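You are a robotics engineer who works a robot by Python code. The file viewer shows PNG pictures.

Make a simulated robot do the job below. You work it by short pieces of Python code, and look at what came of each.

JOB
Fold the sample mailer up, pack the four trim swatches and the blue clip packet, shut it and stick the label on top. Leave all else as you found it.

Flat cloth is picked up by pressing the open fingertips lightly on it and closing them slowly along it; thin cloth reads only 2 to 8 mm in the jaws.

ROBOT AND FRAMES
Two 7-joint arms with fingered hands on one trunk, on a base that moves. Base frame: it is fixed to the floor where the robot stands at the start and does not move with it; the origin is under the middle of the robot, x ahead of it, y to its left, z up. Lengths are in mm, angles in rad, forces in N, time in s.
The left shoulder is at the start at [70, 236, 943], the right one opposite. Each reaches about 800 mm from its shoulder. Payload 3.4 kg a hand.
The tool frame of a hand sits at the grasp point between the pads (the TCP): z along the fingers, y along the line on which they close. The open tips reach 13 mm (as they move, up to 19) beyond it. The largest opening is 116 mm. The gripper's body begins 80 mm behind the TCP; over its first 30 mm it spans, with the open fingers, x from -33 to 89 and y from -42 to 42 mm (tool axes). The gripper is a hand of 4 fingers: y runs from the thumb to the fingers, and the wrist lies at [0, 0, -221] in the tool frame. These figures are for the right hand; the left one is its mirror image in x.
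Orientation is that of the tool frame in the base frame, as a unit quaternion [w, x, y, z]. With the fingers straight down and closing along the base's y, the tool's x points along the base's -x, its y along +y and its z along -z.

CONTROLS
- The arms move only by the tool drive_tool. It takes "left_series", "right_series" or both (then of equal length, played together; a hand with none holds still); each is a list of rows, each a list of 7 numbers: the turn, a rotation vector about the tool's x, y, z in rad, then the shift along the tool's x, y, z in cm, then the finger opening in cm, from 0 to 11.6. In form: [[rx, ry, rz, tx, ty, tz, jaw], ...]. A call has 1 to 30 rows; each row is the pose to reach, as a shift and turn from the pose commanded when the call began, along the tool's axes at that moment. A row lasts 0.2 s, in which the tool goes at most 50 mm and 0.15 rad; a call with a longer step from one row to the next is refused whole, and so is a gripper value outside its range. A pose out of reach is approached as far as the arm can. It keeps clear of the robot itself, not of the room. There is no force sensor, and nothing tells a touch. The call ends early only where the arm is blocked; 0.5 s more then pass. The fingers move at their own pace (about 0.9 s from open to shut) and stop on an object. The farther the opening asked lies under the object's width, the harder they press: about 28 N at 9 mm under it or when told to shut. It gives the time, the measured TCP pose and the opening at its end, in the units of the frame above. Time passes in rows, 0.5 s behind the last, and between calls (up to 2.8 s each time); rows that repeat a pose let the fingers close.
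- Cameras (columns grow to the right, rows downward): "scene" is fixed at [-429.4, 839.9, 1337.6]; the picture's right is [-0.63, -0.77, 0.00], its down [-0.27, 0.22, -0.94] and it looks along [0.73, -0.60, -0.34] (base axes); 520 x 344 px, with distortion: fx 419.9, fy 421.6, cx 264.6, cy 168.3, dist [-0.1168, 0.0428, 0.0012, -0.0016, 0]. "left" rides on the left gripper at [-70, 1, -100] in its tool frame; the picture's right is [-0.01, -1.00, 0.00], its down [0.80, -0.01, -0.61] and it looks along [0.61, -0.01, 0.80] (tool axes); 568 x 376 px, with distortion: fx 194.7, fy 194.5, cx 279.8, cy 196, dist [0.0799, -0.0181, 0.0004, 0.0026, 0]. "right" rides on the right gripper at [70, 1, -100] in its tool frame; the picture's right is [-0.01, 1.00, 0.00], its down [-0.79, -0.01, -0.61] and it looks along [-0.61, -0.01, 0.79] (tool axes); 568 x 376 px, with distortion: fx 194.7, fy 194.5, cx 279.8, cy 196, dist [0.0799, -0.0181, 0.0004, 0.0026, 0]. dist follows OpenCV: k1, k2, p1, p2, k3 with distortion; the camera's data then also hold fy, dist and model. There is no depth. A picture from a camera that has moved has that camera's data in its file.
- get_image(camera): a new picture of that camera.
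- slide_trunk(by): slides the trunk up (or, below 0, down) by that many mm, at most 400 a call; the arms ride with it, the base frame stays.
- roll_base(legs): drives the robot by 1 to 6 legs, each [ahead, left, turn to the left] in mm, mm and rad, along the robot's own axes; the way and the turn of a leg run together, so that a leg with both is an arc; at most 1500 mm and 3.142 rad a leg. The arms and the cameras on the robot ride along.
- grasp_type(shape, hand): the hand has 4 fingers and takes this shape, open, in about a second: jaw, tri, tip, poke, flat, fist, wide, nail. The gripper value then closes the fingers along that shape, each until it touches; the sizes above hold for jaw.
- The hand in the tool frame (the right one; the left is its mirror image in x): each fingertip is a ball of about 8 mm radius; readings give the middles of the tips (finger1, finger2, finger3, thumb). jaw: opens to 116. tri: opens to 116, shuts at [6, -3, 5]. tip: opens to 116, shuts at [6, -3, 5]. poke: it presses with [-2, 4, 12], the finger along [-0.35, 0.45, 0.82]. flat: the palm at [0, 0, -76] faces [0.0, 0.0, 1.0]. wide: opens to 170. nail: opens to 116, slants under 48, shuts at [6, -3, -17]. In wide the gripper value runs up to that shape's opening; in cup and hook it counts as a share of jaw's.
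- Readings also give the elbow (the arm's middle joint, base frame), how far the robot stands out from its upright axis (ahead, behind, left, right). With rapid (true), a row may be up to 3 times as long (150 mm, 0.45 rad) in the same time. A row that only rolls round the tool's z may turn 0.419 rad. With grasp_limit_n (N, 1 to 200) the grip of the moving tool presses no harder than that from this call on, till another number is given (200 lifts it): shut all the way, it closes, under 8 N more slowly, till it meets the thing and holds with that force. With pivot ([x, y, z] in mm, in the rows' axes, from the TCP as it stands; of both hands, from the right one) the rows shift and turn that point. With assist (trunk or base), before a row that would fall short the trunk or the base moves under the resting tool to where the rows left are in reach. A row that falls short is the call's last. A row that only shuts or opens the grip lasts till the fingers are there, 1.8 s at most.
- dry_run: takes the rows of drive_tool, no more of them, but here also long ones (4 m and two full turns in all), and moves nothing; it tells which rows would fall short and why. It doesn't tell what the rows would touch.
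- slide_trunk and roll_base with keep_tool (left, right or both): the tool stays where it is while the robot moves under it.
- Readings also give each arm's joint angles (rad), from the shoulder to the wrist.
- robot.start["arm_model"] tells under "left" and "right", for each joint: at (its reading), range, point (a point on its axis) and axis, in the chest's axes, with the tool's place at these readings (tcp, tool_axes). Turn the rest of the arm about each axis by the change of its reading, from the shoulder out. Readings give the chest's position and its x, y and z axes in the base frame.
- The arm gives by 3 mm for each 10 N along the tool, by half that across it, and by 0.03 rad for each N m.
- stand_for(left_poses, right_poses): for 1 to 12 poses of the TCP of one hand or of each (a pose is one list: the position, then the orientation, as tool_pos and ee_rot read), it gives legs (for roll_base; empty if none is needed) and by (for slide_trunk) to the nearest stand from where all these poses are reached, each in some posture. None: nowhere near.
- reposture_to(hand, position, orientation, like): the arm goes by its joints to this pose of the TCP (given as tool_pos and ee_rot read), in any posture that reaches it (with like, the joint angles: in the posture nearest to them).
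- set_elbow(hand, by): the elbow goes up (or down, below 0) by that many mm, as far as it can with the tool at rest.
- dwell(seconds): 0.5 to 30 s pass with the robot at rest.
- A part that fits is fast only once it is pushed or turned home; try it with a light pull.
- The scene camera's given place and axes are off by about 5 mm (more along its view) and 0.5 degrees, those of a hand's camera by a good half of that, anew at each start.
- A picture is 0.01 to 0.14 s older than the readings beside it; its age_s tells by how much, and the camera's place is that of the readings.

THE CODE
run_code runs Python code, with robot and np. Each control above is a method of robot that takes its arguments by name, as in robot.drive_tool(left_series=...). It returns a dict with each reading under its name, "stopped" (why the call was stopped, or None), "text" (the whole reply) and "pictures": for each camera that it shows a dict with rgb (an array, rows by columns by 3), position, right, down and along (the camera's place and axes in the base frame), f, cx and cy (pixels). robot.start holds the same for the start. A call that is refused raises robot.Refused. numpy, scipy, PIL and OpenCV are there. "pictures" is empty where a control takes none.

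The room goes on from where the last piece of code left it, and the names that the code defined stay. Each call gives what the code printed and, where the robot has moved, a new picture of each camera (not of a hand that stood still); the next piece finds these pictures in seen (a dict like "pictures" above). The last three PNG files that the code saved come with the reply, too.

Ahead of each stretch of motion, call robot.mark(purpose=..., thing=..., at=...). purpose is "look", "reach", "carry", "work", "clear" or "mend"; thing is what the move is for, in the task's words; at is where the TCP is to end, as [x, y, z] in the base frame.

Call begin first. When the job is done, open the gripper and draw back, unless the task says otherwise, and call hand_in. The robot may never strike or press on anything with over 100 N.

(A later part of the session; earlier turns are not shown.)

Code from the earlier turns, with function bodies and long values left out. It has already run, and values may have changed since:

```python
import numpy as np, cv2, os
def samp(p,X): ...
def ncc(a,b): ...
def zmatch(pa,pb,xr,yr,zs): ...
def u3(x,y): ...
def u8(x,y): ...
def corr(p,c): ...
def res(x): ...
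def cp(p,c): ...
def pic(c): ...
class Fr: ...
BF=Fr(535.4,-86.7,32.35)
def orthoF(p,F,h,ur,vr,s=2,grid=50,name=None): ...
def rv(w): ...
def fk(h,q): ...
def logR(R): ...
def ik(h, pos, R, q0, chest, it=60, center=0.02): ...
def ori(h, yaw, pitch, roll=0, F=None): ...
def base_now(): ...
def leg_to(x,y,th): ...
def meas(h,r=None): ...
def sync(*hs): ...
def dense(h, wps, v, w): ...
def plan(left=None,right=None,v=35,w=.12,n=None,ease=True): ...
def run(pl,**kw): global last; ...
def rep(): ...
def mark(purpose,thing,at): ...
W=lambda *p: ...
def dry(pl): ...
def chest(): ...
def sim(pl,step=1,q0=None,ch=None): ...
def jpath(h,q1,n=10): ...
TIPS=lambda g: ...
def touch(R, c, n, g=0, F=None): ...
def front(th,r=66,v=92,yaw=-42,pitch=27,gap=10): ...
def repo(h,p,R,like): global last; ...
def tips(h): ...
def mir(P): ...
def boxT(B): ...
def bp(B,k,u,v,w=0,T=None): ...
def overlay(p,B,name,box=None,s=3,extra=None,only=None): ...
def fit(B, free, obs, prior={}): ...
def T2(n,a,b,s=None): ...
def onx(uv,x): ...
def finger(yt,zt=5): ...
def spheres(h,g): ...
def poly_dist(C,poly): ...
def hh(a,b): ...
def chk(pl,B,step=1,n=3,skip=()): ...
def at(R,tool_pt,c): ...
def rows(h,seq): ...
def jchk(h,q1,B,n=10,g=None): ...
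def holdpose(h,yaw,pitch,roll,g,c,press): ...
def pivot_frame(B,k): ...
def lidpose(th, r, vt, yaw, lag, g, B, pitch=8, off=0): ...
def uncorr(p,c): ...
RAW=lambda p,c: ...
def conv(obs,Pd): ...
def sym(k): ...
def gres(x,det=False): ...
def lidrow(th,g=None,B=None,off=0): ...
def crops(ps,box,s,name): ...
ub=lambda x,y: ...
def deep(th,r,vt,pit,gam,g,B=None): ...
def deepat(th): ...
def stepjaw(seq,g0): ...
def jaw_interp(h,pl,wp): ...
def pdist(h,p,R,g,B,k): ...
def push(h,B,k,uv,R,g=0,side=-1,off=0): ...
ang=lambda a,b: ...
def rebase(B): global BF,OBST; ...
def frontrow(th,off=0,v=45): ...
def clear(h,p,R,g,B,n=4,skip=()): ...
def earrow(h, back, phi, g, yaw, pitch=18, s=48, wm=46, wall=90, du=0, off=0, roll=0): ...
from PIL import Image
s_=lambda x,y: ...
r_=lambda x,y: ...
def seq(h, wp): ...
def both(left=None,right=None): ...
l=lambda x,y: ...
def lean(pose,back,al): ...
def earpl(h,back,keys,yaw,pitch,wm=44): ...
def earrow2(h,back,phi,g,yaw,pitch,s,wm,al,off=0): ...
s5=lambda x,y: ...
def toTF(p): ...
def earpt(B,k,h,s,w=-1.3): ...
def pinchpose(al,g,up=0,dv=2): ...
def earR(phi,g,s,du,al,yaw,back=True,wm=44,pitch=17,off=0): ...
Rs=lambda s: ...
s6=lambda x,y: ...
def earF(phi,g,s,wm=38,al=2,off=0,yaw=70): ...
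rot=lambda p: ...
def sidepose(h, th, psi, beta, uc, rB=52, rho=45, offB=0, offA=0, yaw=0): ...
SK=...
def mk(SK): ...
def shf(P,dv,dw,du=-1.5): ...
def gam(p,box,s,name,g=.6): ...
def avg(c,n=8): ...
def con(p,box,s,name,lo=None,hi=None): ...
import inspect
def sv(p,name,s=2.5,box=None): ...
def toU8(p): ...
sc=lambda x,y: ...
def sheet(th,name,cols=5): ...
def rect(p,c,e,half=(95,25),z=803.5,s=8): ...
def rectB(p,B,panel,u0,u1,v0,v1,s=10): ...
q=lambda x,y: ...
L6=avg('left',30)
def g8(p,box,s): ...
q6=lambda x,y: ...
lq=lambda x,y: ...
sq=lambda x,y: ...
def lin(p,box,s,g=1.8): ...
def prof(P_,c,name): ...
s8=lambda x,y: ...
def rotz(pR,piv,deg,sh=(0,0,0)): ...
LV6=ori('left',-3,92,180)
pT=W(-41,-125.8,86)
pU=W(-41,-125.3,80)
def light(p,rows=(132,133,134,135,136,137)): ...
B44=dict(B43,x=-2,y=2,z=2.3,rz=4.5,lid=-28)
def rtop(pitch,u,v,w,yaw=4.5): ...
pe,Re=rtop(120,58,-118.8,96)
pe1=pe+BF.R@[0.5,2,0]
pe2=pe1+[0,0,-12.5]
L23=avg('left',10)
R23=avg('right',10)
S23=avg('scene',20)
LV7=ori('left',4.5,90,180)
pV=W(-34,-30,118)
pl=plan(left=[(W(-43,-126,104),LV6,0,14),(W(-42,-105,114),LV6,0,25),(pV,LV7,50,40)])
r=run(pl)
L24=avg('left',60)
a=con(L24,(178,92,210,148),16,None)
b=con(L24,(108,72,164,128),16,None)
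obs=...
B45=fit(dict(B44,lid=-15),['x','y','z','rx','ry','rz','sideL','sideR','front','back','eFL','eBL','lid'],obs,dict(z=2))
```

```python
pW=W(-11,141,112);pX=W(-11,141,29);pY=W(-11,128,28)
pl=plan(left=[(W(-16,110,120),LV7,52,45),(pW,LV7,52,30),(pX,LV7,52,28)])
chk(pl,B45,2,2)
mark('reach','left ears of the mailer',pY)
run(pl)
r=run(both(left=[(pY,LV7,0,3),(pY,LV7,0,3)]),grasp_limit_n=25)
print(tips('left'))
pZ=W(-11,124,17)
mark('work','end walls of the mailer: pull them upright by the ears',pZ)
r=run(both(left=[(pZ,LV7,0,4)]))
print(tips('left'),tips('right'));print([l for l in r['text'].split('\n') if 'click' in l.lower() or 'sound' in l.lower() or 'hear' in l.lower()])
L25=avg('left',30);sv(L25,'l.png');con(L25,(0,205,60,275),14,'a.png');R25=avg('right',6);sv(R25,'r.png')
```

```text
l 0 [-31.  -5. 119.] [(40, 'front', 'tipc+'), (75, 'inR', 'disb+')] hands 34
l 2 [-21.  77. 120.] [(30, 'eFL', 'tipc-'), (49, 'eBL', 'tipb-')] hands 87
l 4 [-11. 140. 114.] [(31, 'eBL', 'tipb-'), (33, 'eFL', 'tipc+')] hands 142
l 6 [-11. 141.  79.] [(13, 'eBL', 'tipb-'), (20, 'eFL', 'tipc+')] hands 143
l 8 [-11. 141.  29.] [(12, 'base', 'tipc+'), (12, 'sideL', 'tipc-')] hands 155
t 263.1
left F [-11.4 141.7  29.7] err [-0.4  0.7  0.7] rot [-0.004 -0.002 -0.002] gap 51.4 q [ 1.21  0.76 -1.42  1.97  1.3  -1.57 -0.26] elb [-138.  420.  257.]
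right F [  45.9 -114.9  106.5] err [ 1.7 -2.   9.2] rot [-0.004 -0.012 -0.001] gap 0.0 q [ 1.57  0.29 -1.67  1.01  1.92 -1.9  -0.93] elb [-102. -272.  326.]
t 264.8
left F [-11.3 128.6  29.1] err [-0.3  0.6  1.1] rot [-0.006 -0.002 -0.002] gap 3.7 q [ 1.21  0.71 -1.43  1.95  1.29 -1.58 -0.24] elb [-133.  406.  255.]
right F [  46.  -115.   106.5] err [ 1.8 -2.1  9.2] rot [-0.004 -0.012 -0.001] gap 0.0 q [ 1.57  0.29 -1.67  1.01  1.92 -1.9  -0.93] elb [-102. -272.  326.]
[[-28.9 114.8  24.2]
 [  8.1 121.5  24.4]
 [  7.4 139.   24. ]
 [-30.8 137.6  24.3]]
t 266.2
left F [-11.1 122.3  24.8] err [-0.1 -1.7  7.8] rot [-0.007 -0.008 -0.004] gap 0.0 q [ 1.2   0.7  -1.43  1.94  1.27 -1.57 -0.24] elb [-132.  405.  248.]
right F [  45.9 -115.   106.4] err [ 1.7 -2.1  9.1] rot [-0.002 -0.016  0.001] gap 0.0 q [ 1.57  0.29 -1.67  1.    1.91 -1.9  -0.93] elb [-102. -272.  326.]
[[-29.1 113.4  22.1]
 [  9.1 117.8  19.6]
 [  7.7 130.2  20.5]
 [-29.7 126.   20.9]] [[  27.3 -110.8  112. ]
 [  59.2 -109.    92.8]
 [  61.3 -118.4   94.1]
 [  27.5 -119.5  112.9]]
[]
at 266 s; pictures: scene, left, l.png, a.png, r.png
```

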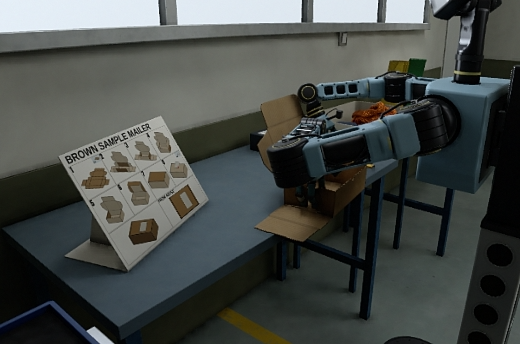

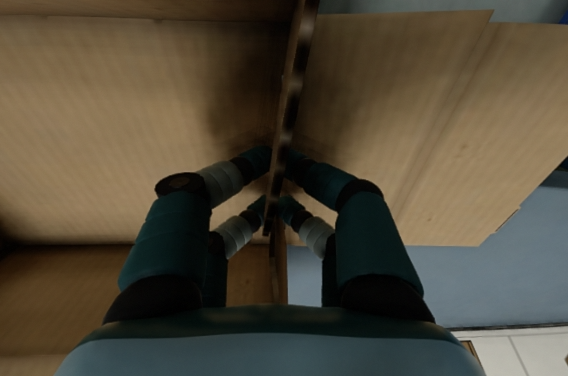

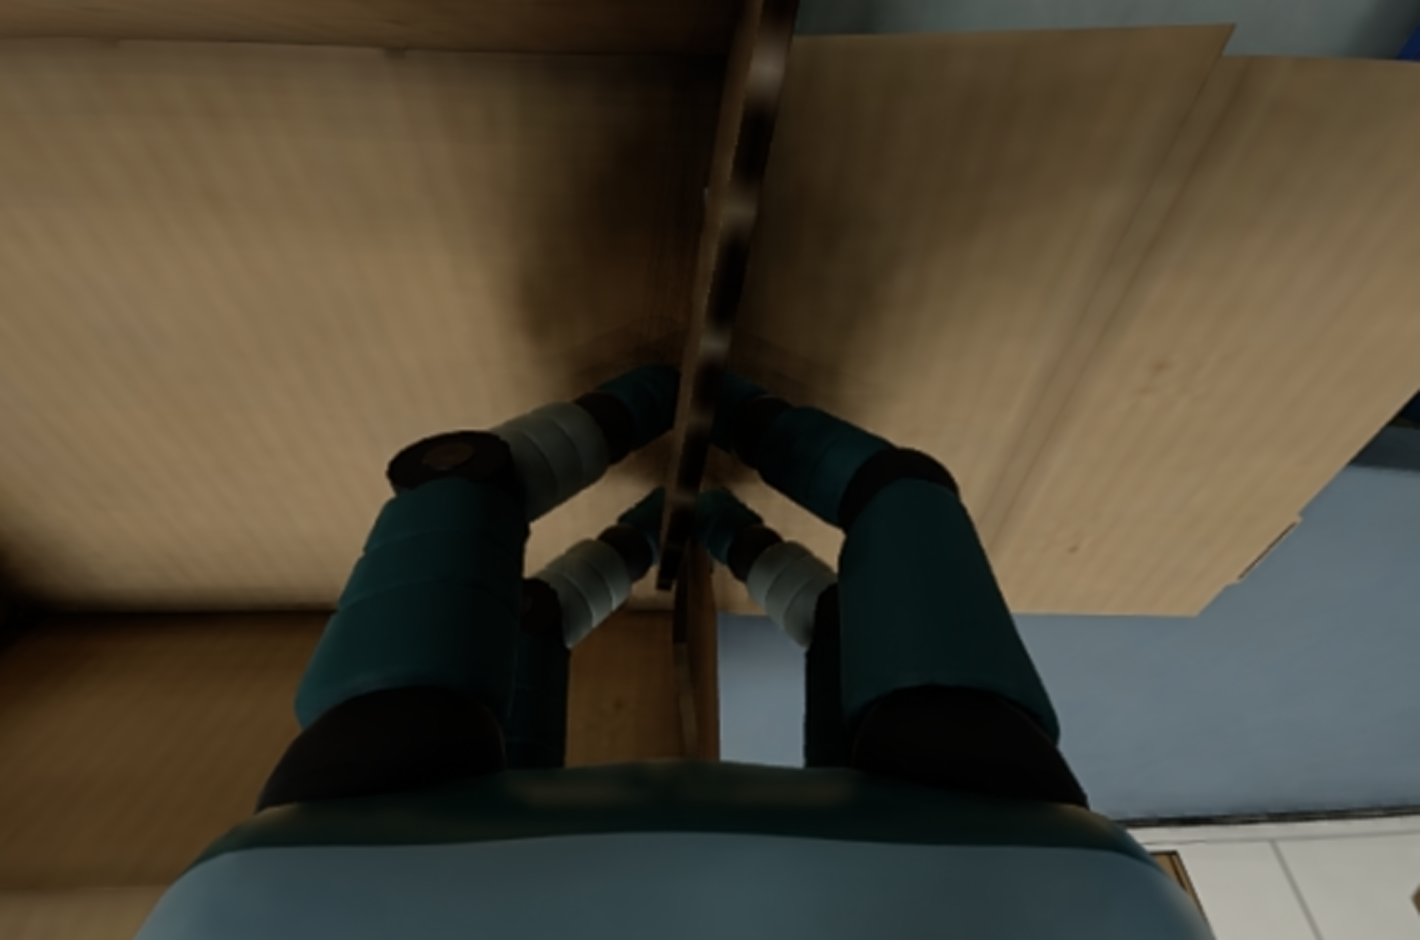

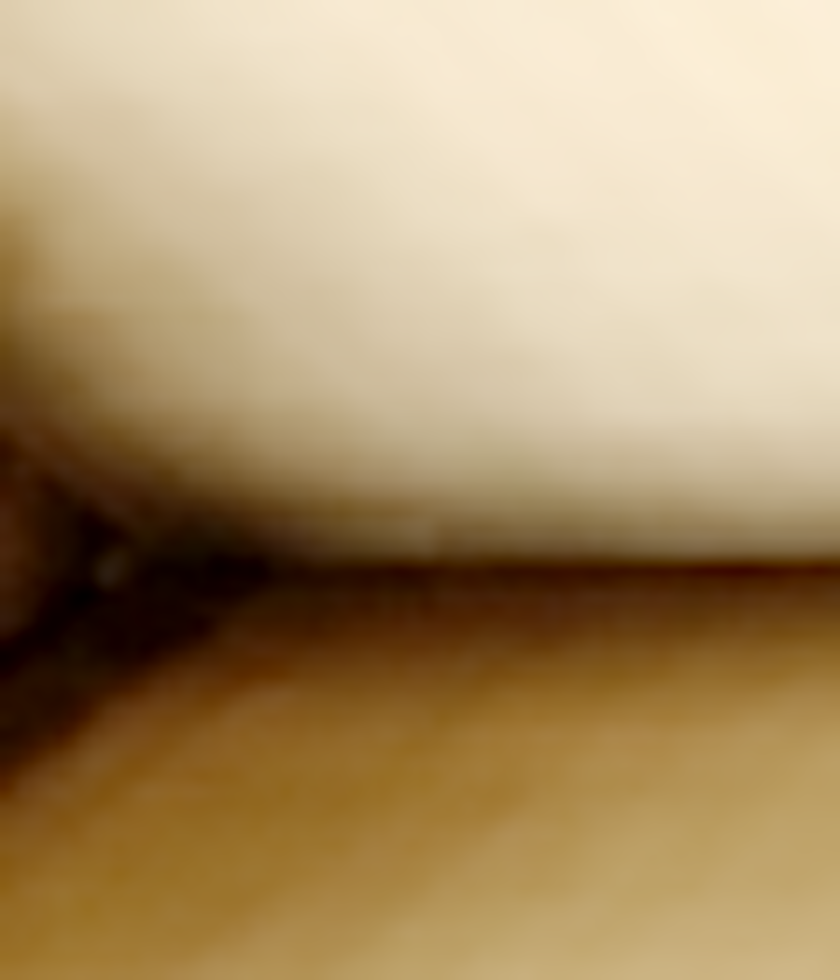

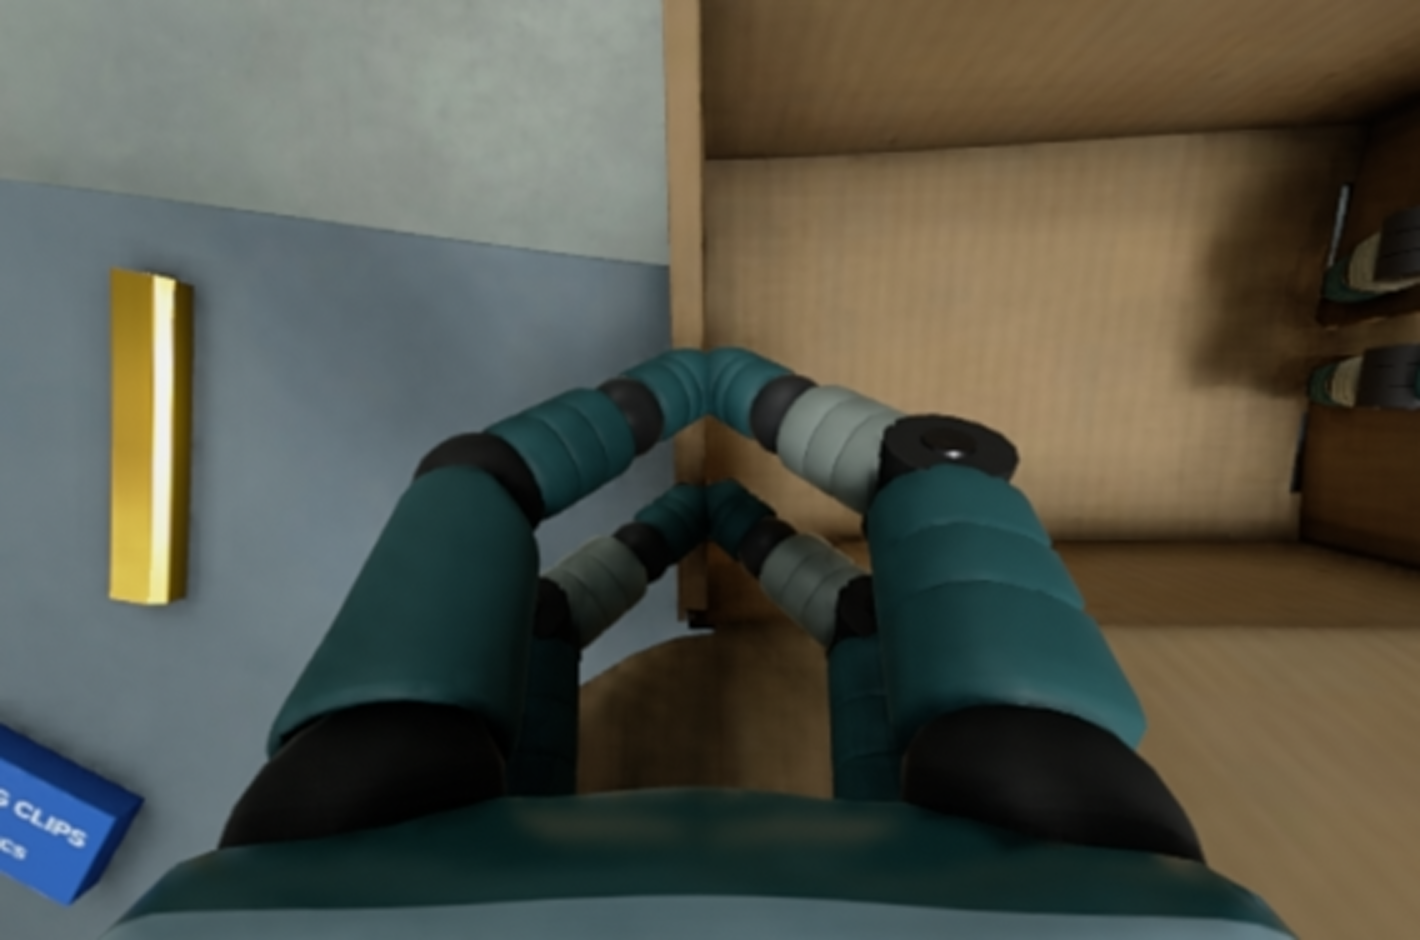

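```python
pZ2=W(-9,98,19.5)
mark('work','left ears of the mailer: fold them further in',pZ2)
r=run(both(left=[(pZ2,LV7,0,4)]))
print(tips('left'),tips('right'))
L26=avg('left',60);sv(L26,'l.png');R26=avg('right',6);sv(R26,'r.png')
Image.fromarray(np.concatenate([con(L26,(0,205,60,275),12,None),con(L6,(0,205,60,275),12,None)],1)).save('a.png')
```

```text
t 267.6
left F [-6.9 96.7 20.7] err [ 2.1 -1.3  1.2] rot [ 0.002 -0.002  0.   ] gap 0.0 q [ 1.21  0.6  -1.44  1.89  1.26 -1.59 -0.19] elb [-117.  383.  249.]
right F [  47.2 -113.5   95.3] err [ 3.  -0.6 -2. ] rot [-0.002 -0.001  0.003] gap 0.0 q [ 1.55  0.29 -1.68  1.01  1.91 -1.89 -0.93] elb [-102. -273.  320.]
[[-24.6  88.5  16.1]
 [ 12.6  93.   16.6]
 [ 11.5 105.8  16.1]
 [-25.4 100.8  16.9]] [[  28.7 -109.3  101.2]
 [  60.8 -108.5   82. ]
 [  61.9 -117.5   82.1]
 [  28.9 -118.   102.1]]
at 268 s; pictures: scene, right, left, l.png, r.png, a.png
```

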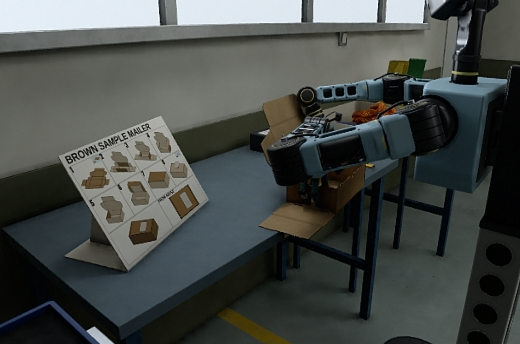

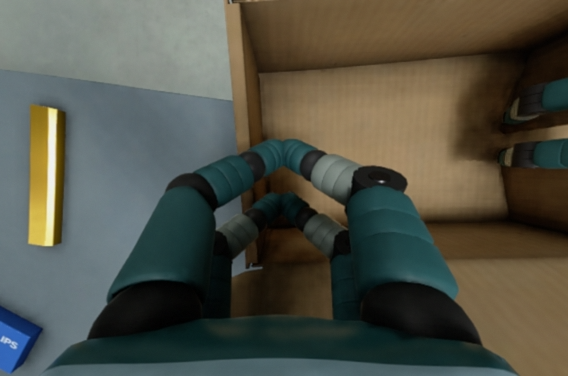

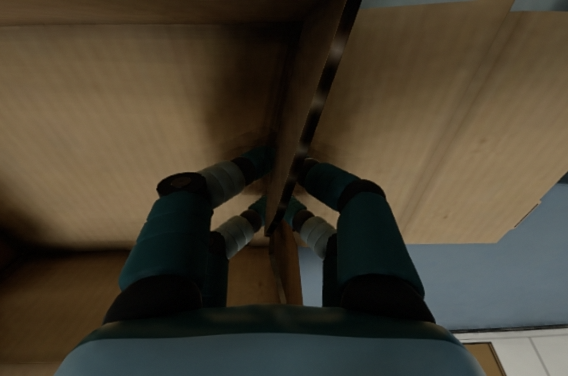

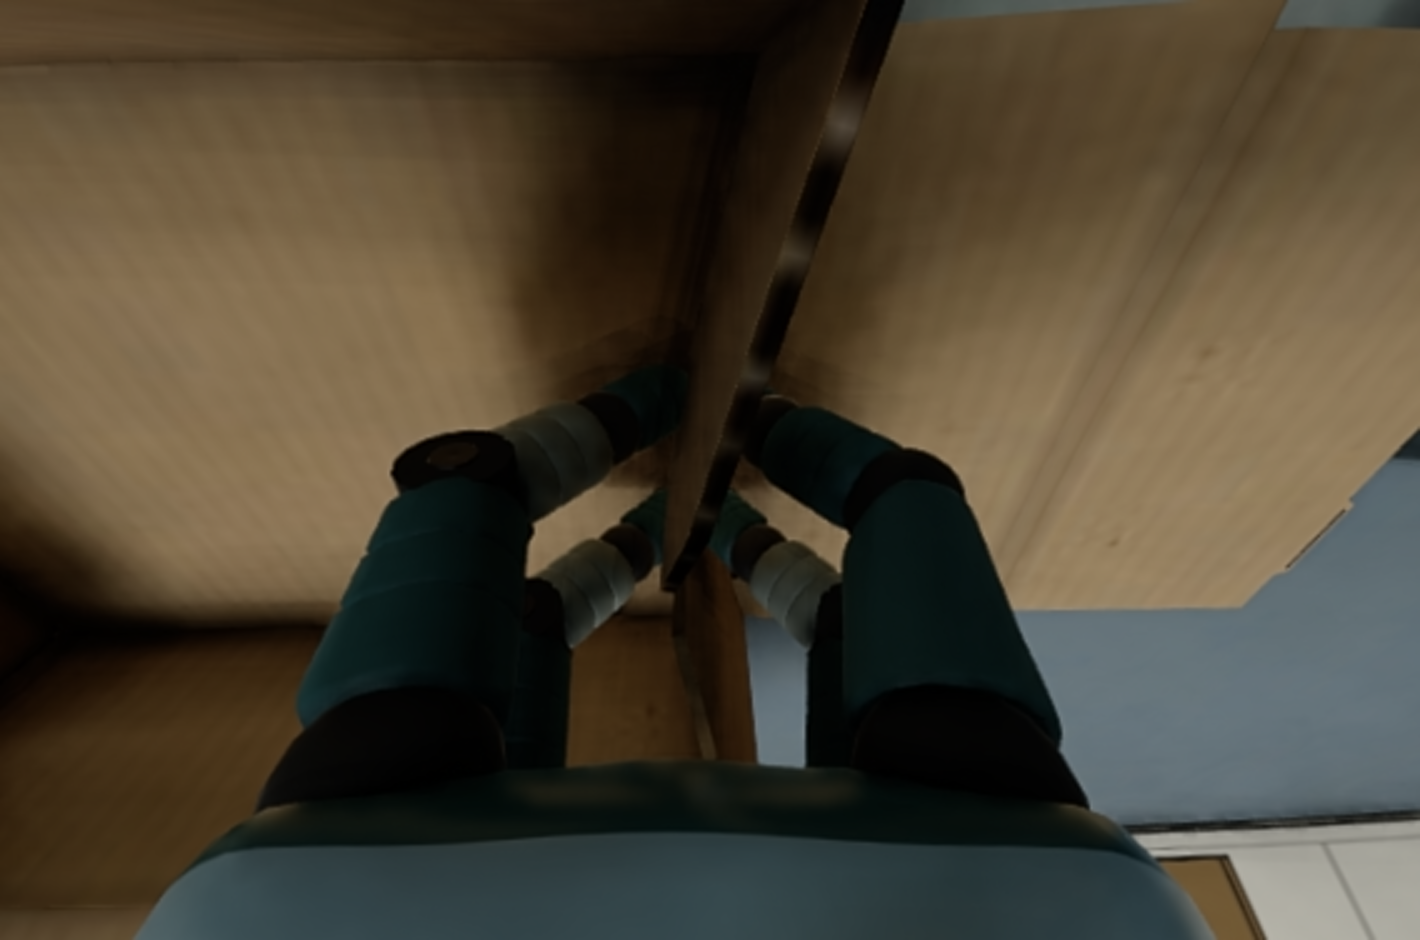

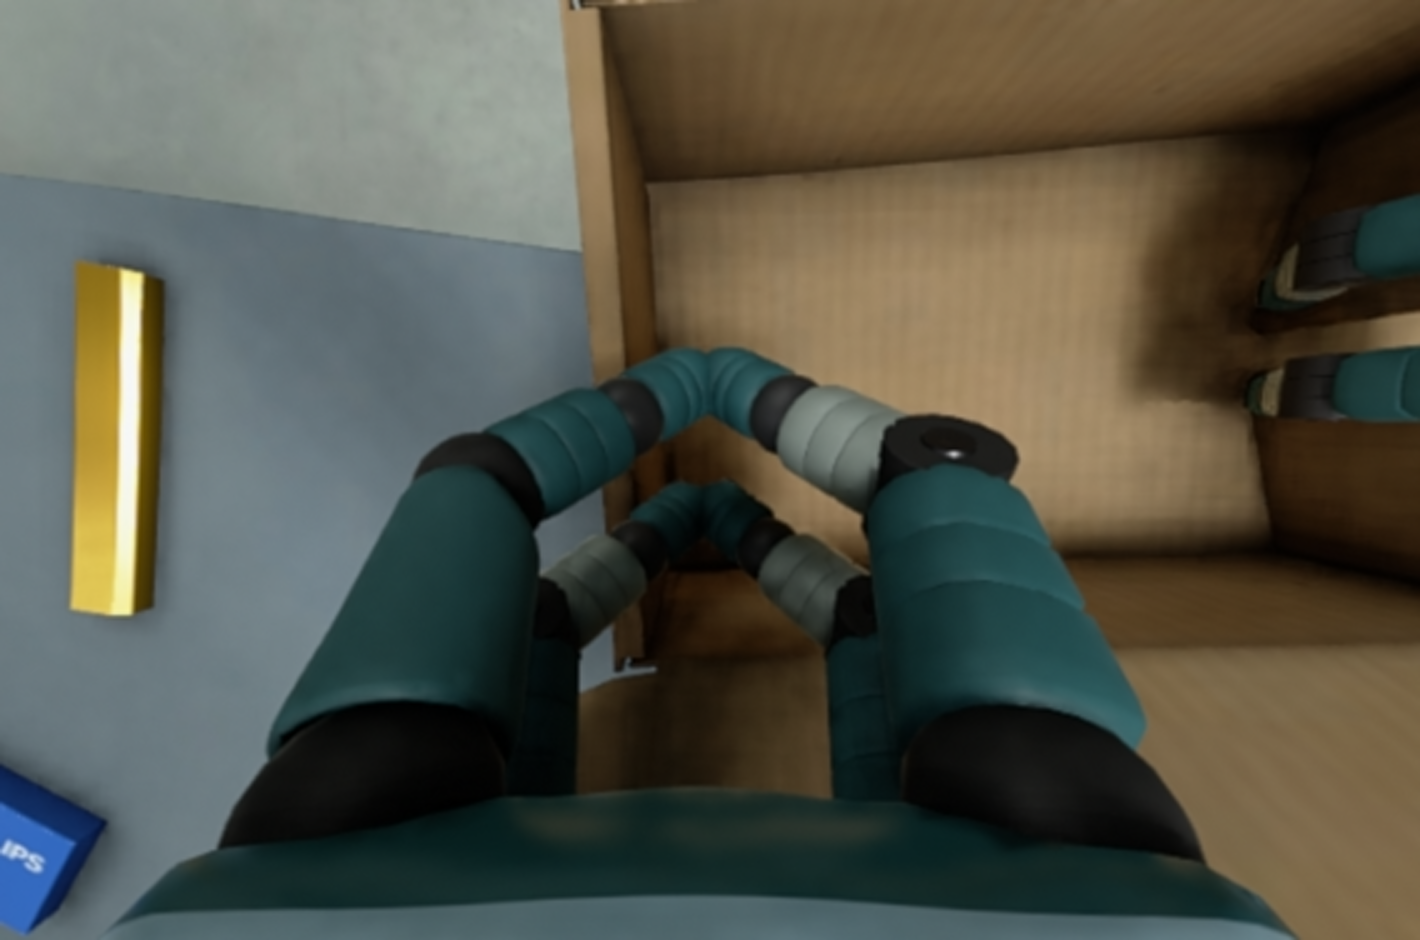

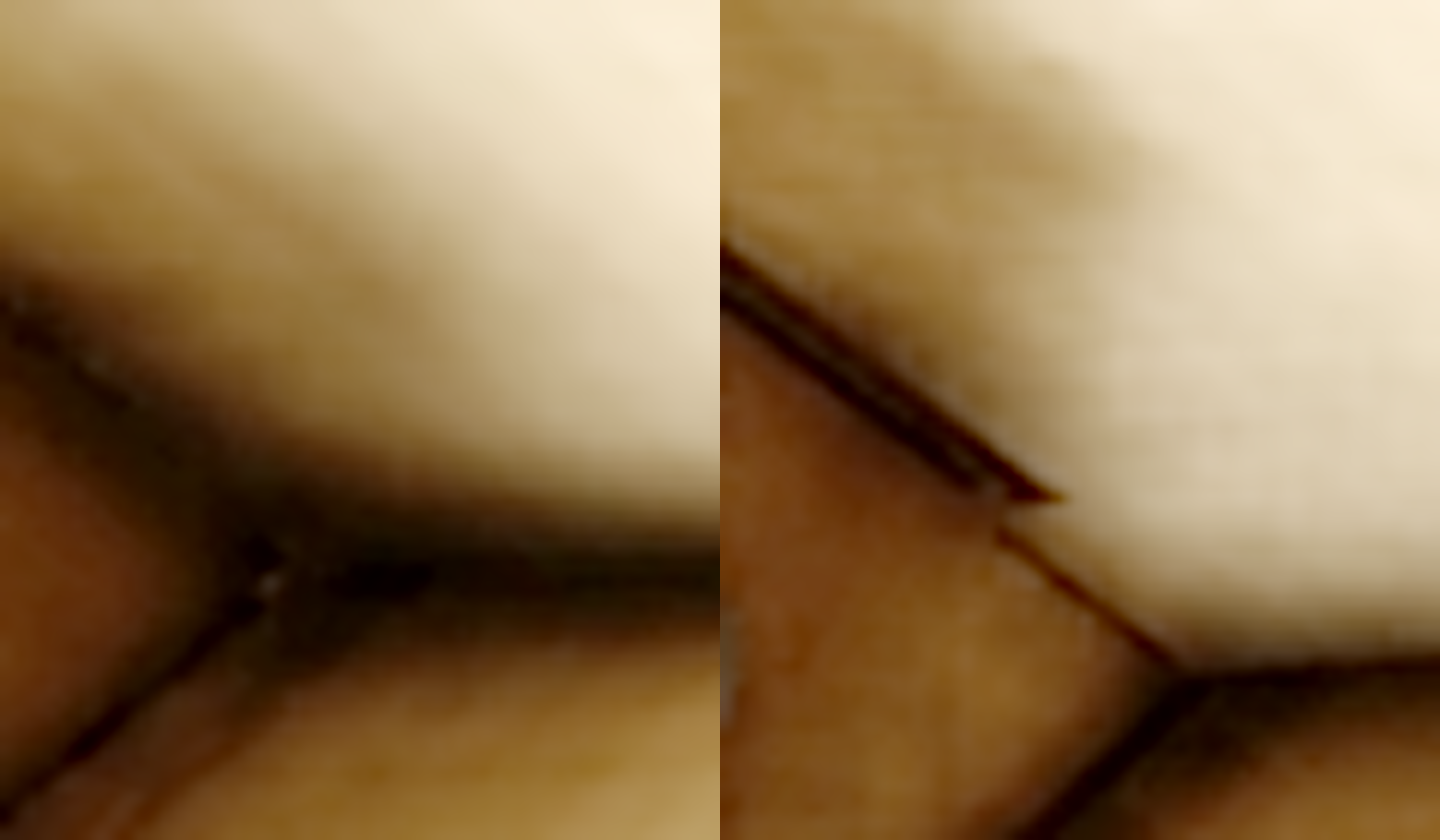

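```python
R26=avg('right',40);S26=avg('scene',12)
a=con(R26,(236,64,280,150),11,None);b=con(R26,(236,190,280,276),11,None)
Image.fromarray(np.concatenate([a,b],1)).save('a.png');con(S26,(255,130,385,260),8,'s.png')
obs=[(R26,('base',-80.7,-122.5),r_(648,183)),(R26,('base',80.7,126),r_(1274,549)),(R26,('base',-80.7,126),r_(1322,125)),(R26,('sideR',83,-214),r_(616,670)),(R26,('back',164,-127),r_(630,668)),
(L26,('inL',76,302),r_(1243,606)),(L26,('inL',57,305),r_(1288,572)),(L26,('base',80.7,-122.5),r_(57,632)),(L26,('base',-80.7,126),r_(757,55)),(L26,('topL',-79,214),r_(1277,30)),(L26,('eFL',-146,205),r_(668,588)),(L26,('eBL',146,205),r_(678,636)),(L26,('base',82,128),r_(748,617))]
B46=fit(dict(B45,y=-10,eFL=100,eBL=100,front=90,back=90),['x','y','z','rx','ry','rz','sideL','sideR','front','back','eFL','eBL'],obs,dict(z=2,front=4,back=4,sideR=2))
overlay(toU8(L26),B46,'l.png',s=2.5)
```

```text
{'x': 7.3, 'y': -11.3, 'z': 2.8, 'rx': -0.1, 'ry': -0.4, 'rz': 6.7, 'sideL': 0.4, 'sideR': 87.7, 'front': 90.0, 'back': 89.3, 'eFL': 102.9, 'eBL': 102.0} res [1.  1.7 1.3 0.5 3.2 1.8 0.4 4.7 2.4 2.9 0.  0.4 2.6]
at 268 s; pictures: a.png, s.png, l.png
```

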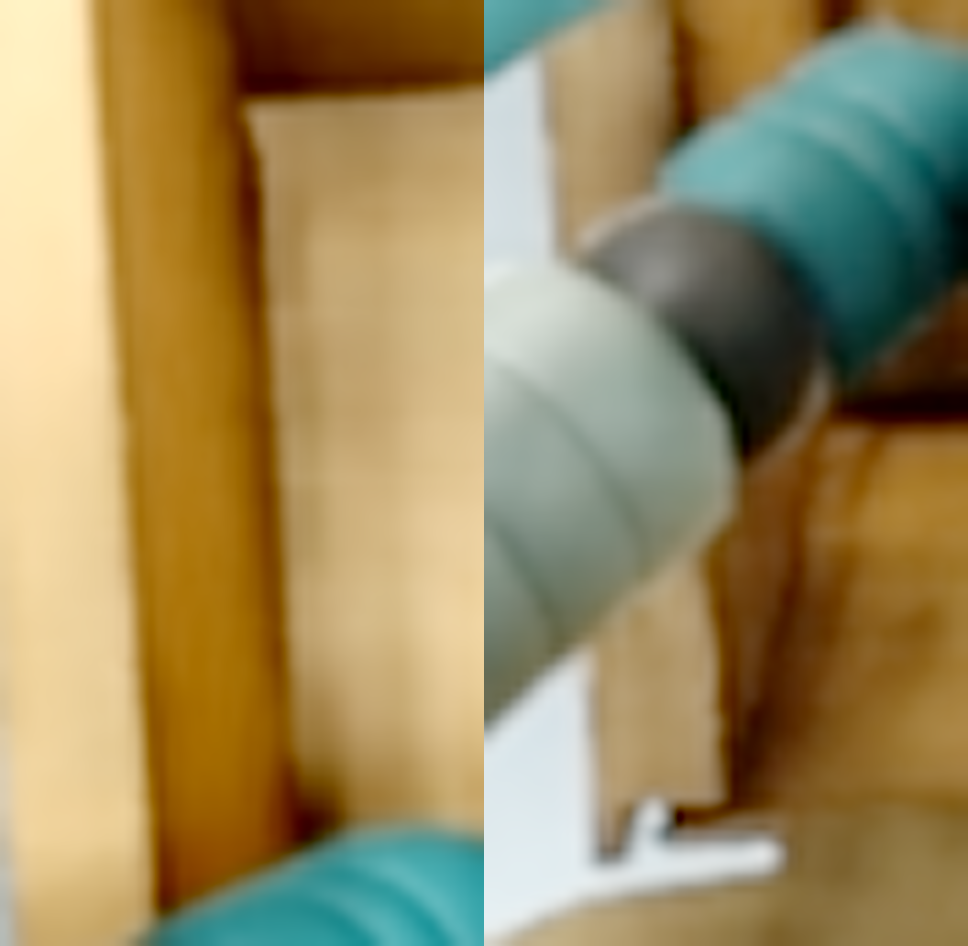

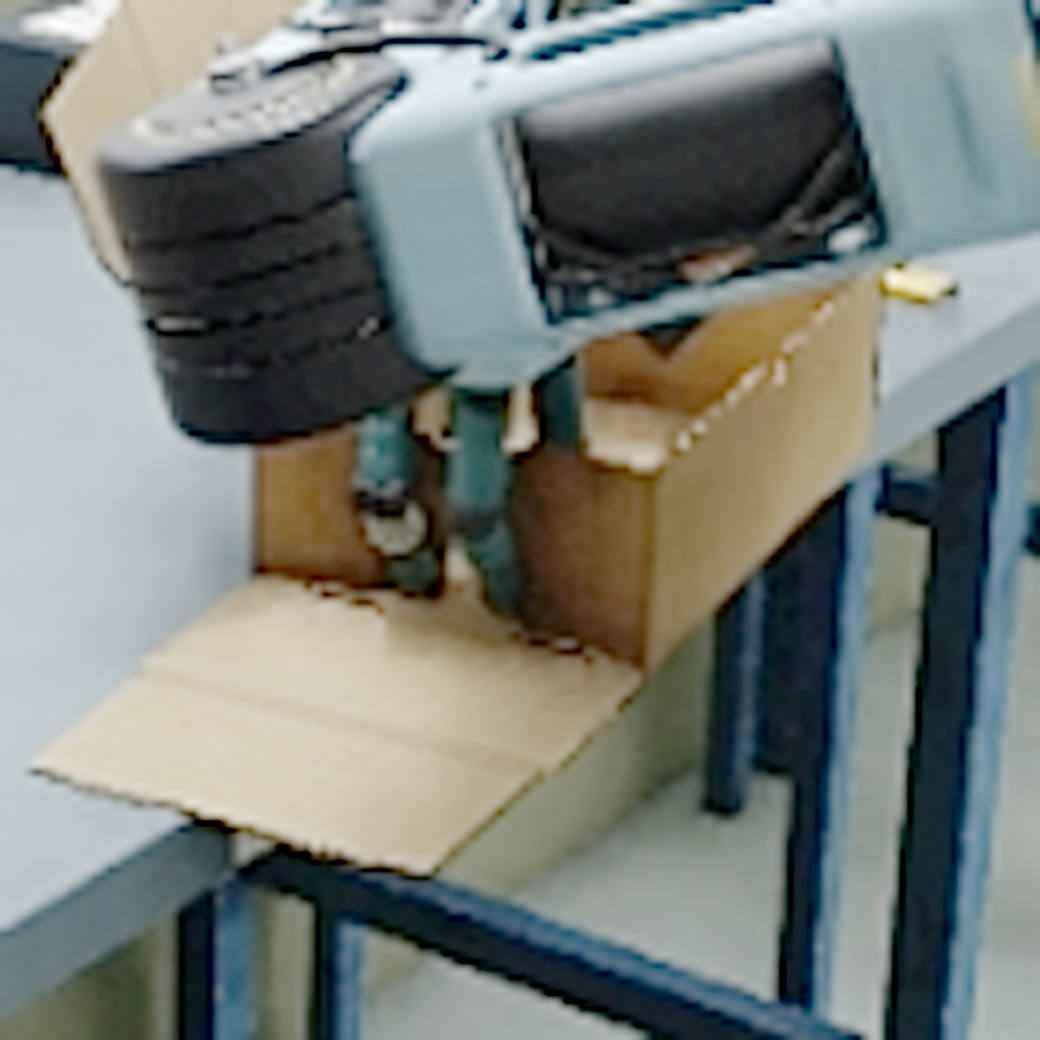

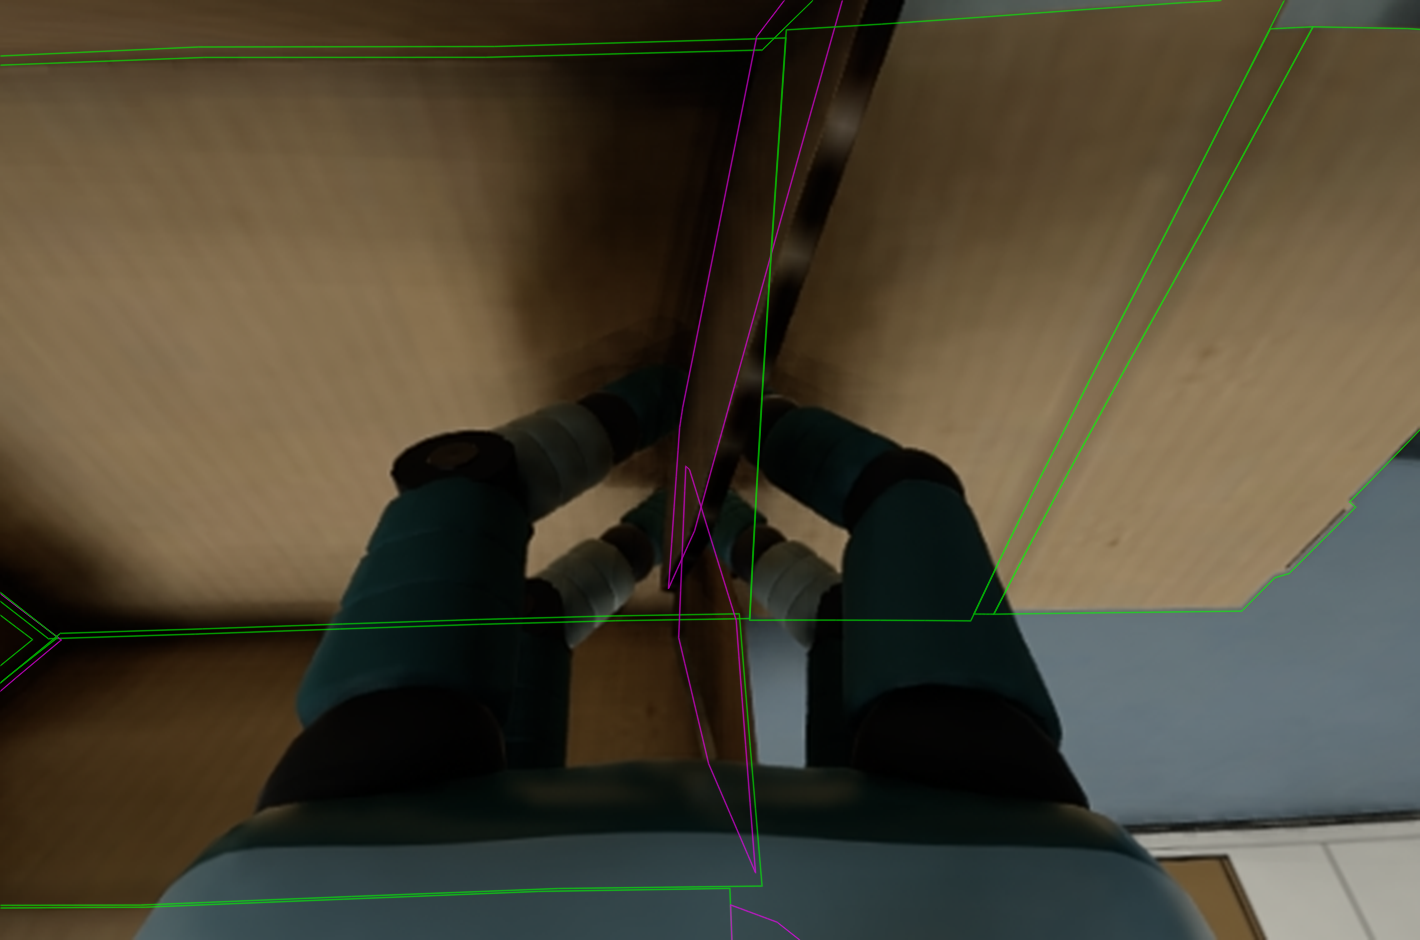

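```python
print(SK);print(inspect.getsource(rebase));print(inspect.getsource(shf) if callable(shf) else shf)
RV3=ori('right',6.7,92,180)
pa=W(24,-139,112)
pl=plan(right=[(W(47,-112,116),Re,0,22),(W(38,-126,122),ori('right',6,108,180),36,22),(pa,RV3,40,22)])
chk(pl,dict(B46,topR=90,inR=90,lid=-15),2,2);dry(pl)
mark('reach','right wall of the mailer, to hold it',pa)
r=run(pl)
R27=avg('right',20);L27=avg('left',30);sv(R27,'r.png');con(L27,(0,205,60,275),12,'a.png')
```

```text
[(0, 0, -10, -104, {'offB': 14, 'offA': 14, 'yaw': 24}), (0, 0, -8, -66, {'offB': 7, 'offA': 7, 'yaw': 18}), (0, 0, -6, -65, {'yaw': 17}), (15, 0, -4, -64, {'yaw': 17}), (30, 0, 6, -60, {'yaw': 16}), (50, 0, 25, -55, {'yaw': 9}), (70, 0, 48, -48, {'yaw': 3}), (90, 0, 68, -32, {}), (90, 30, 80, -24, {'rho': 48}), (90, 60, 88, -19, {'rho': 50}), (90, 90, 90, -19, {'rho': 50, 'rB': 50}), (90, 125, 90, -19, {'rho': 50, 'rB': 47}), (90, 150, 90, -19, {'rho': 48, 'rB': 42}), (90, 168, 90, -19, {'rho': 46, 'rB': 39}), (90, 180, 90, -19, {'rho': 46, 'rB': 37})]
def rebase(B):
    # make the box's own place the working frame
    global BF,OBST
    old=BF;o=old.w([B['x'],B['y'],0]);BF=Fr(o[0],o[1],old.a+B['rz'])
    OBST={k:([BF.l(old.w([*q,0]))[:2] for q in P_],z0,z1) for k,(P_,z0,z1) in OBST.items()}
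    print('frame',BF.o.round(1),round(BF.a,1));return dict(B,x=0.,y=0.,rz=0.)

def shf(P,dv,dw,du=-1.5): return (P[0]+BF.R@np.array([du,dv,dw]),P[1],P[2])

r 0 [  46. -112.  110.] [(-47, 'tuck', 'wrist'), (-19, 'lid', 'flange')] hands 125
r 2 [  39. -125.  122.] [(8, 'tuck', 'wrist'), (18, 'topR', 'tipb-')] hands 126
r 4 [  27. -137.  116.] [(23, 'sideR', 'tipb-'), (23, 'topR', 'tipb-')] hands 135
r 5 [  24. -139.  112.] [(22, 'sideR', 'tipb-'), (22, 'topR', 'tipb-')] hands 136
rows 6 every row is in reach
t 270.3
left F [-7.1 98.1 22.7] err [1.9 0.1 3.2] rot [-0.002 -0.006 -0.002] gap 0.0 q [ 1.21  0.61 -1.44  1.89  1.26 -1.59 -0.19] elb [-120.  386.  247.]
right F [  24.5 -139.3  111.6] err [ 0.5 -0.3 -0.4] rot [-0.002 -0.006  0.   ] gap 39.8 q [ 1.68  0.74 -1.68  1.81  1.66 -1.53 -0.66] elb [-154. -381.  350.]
at 270 s; pictures: scene, right, r.png, a.png
```

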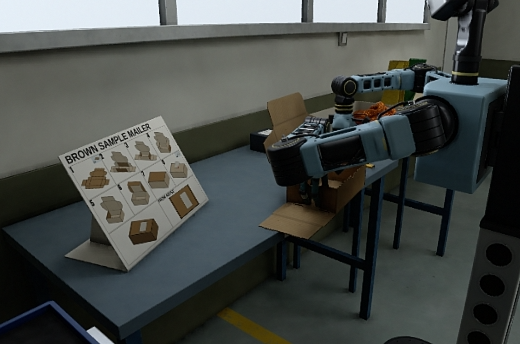

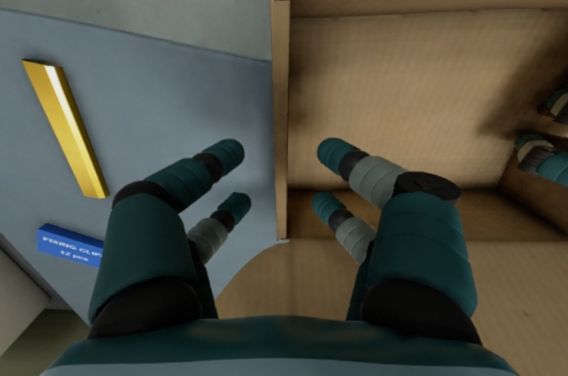

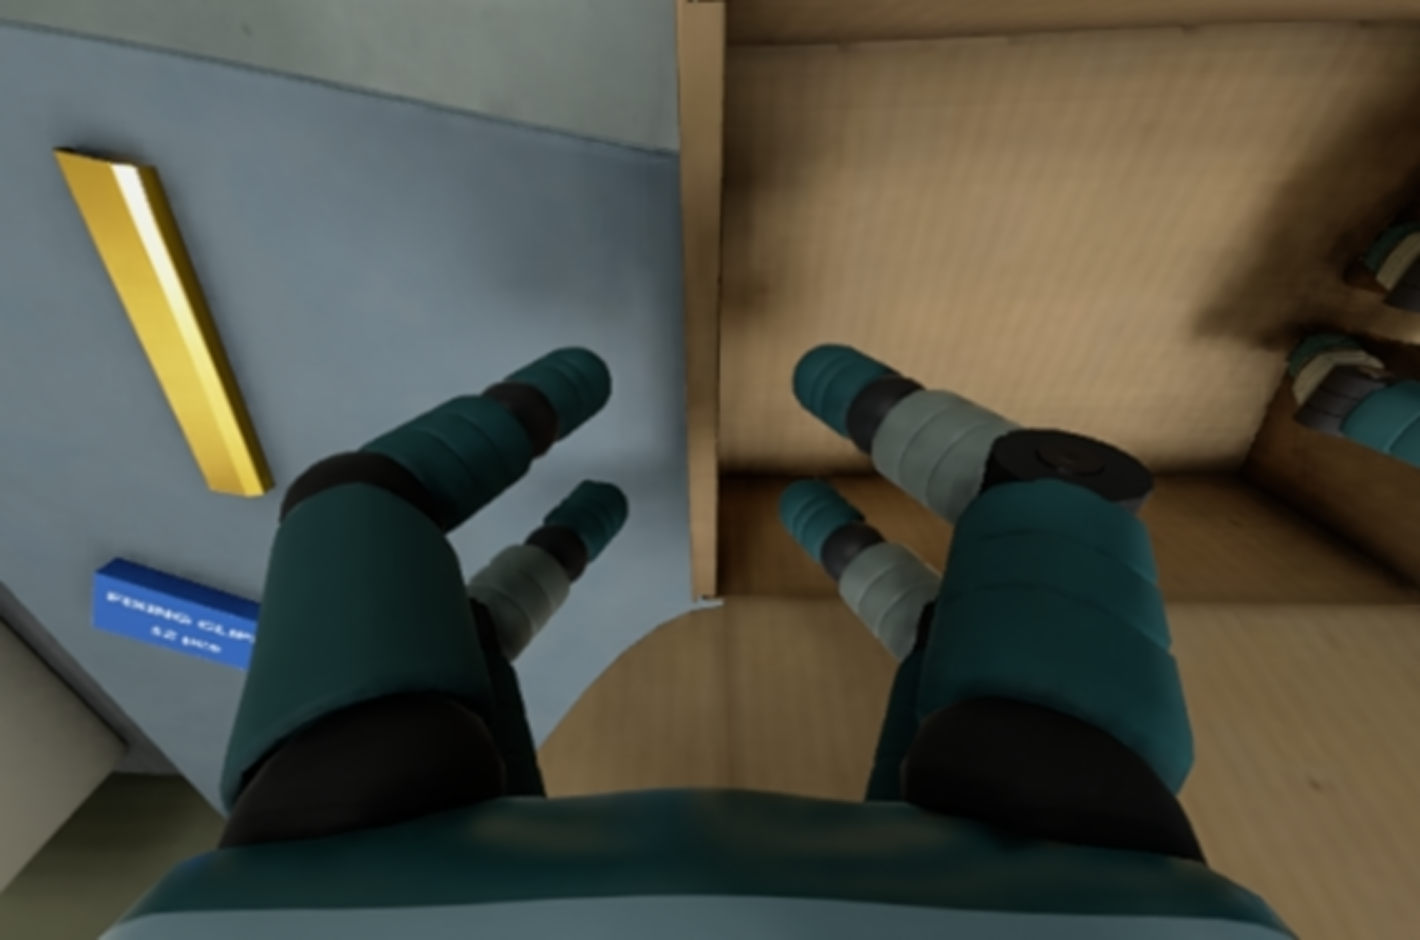

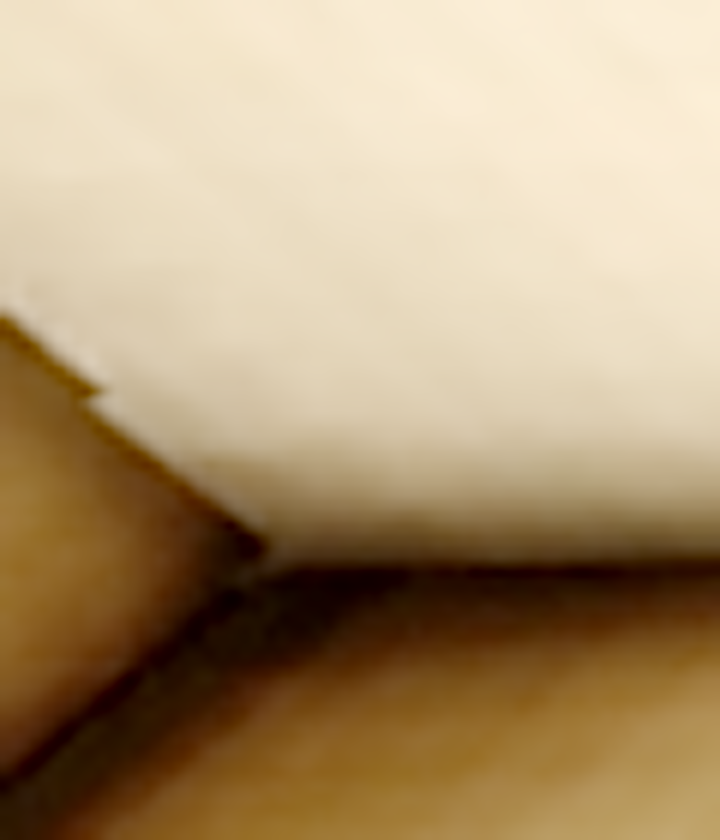

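```python
pb=W(24,-137.5,42)
mark('reach','right wall of the mailer, to hold it',pb)
r=run(both(right=[(W(24,-138,80),RV3,34,2),(pb,RV3,26,2),(pb,RV3,0,4)]),grasp_limit_n=18)
print(tips('right'))
pc=W(-8,99,23)
mark('clear','left ears of the mailer: let go',pc)
r=run(both(left=[(pc,LV7,36,4)],right=[(pb-[0,0,2],RV3,0,4)]))
print(tips('left'),tips('right'))
L28=avg('left',10);R28=avg('right',10);S28=avg('scene',8);sv(L28,'l.png');sv(R28,'r.png');con(S28,(255,130,385,260),8,'s.png')
```

```text
t 273.2
left F [-7.  97.9 22.7] err [ 2.  -0.1  3.2] rot [-0.002 -0.006 -0.002] gap 0.0 q [ 1.21  0.61 -1.44  1.89  1.26 -1.59 -0.19] elb [-119.  385.  248.]
right F [  23.  -138.9   40.9] err [-1.  -1.4 -1.1] rot [-0.002 -0.006  0.   ] gap 7.3 q [ 1.56  0.71 -1.76  1.78  1.54 -1.4  -0.65] elb [-148. -378.  322.]
[[   2.8 -132.2   37.3]
 [  40.4 -127.1   36.2]
 [  43.2 -147.1   36.1]
 [   5.8 -151.5   37. ]]
t 276.1
left F [-8.5 99.2 23.6] err [-0.5  0.2  0.6] rot [-0.002 -0.004 -0.002] gap 37.5 q [ 1.21  0.61 -1.44  1.9   1.26 -1.59 -0.19] elb [-116.  386.  248.]
right F [  23.9 -137.6   39.4] err [-0.1 -0.1 -0.6] rot [-0.    -0.006  0.   ] gap 7.7 q [ 1.56  0.71 -1.76  1.78  1.54 -1.4  -0.65] elb [-149. -377.  322.]
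[[-26.   72.4  19.6]
 [ 12.3  74.4  18.8]
 [  8.5 127.4  18.1]
 [-29.  123.4  19.5]] [[   3.7 -130.9   35.8]
 [  41.3 -125.7   34.8]
 [  44.1 -145.8   34.6]
 [   6.7 -150.2   35.4]]
at 276 s; pictures: scene, right, left, l.png, r.png, s.png
```

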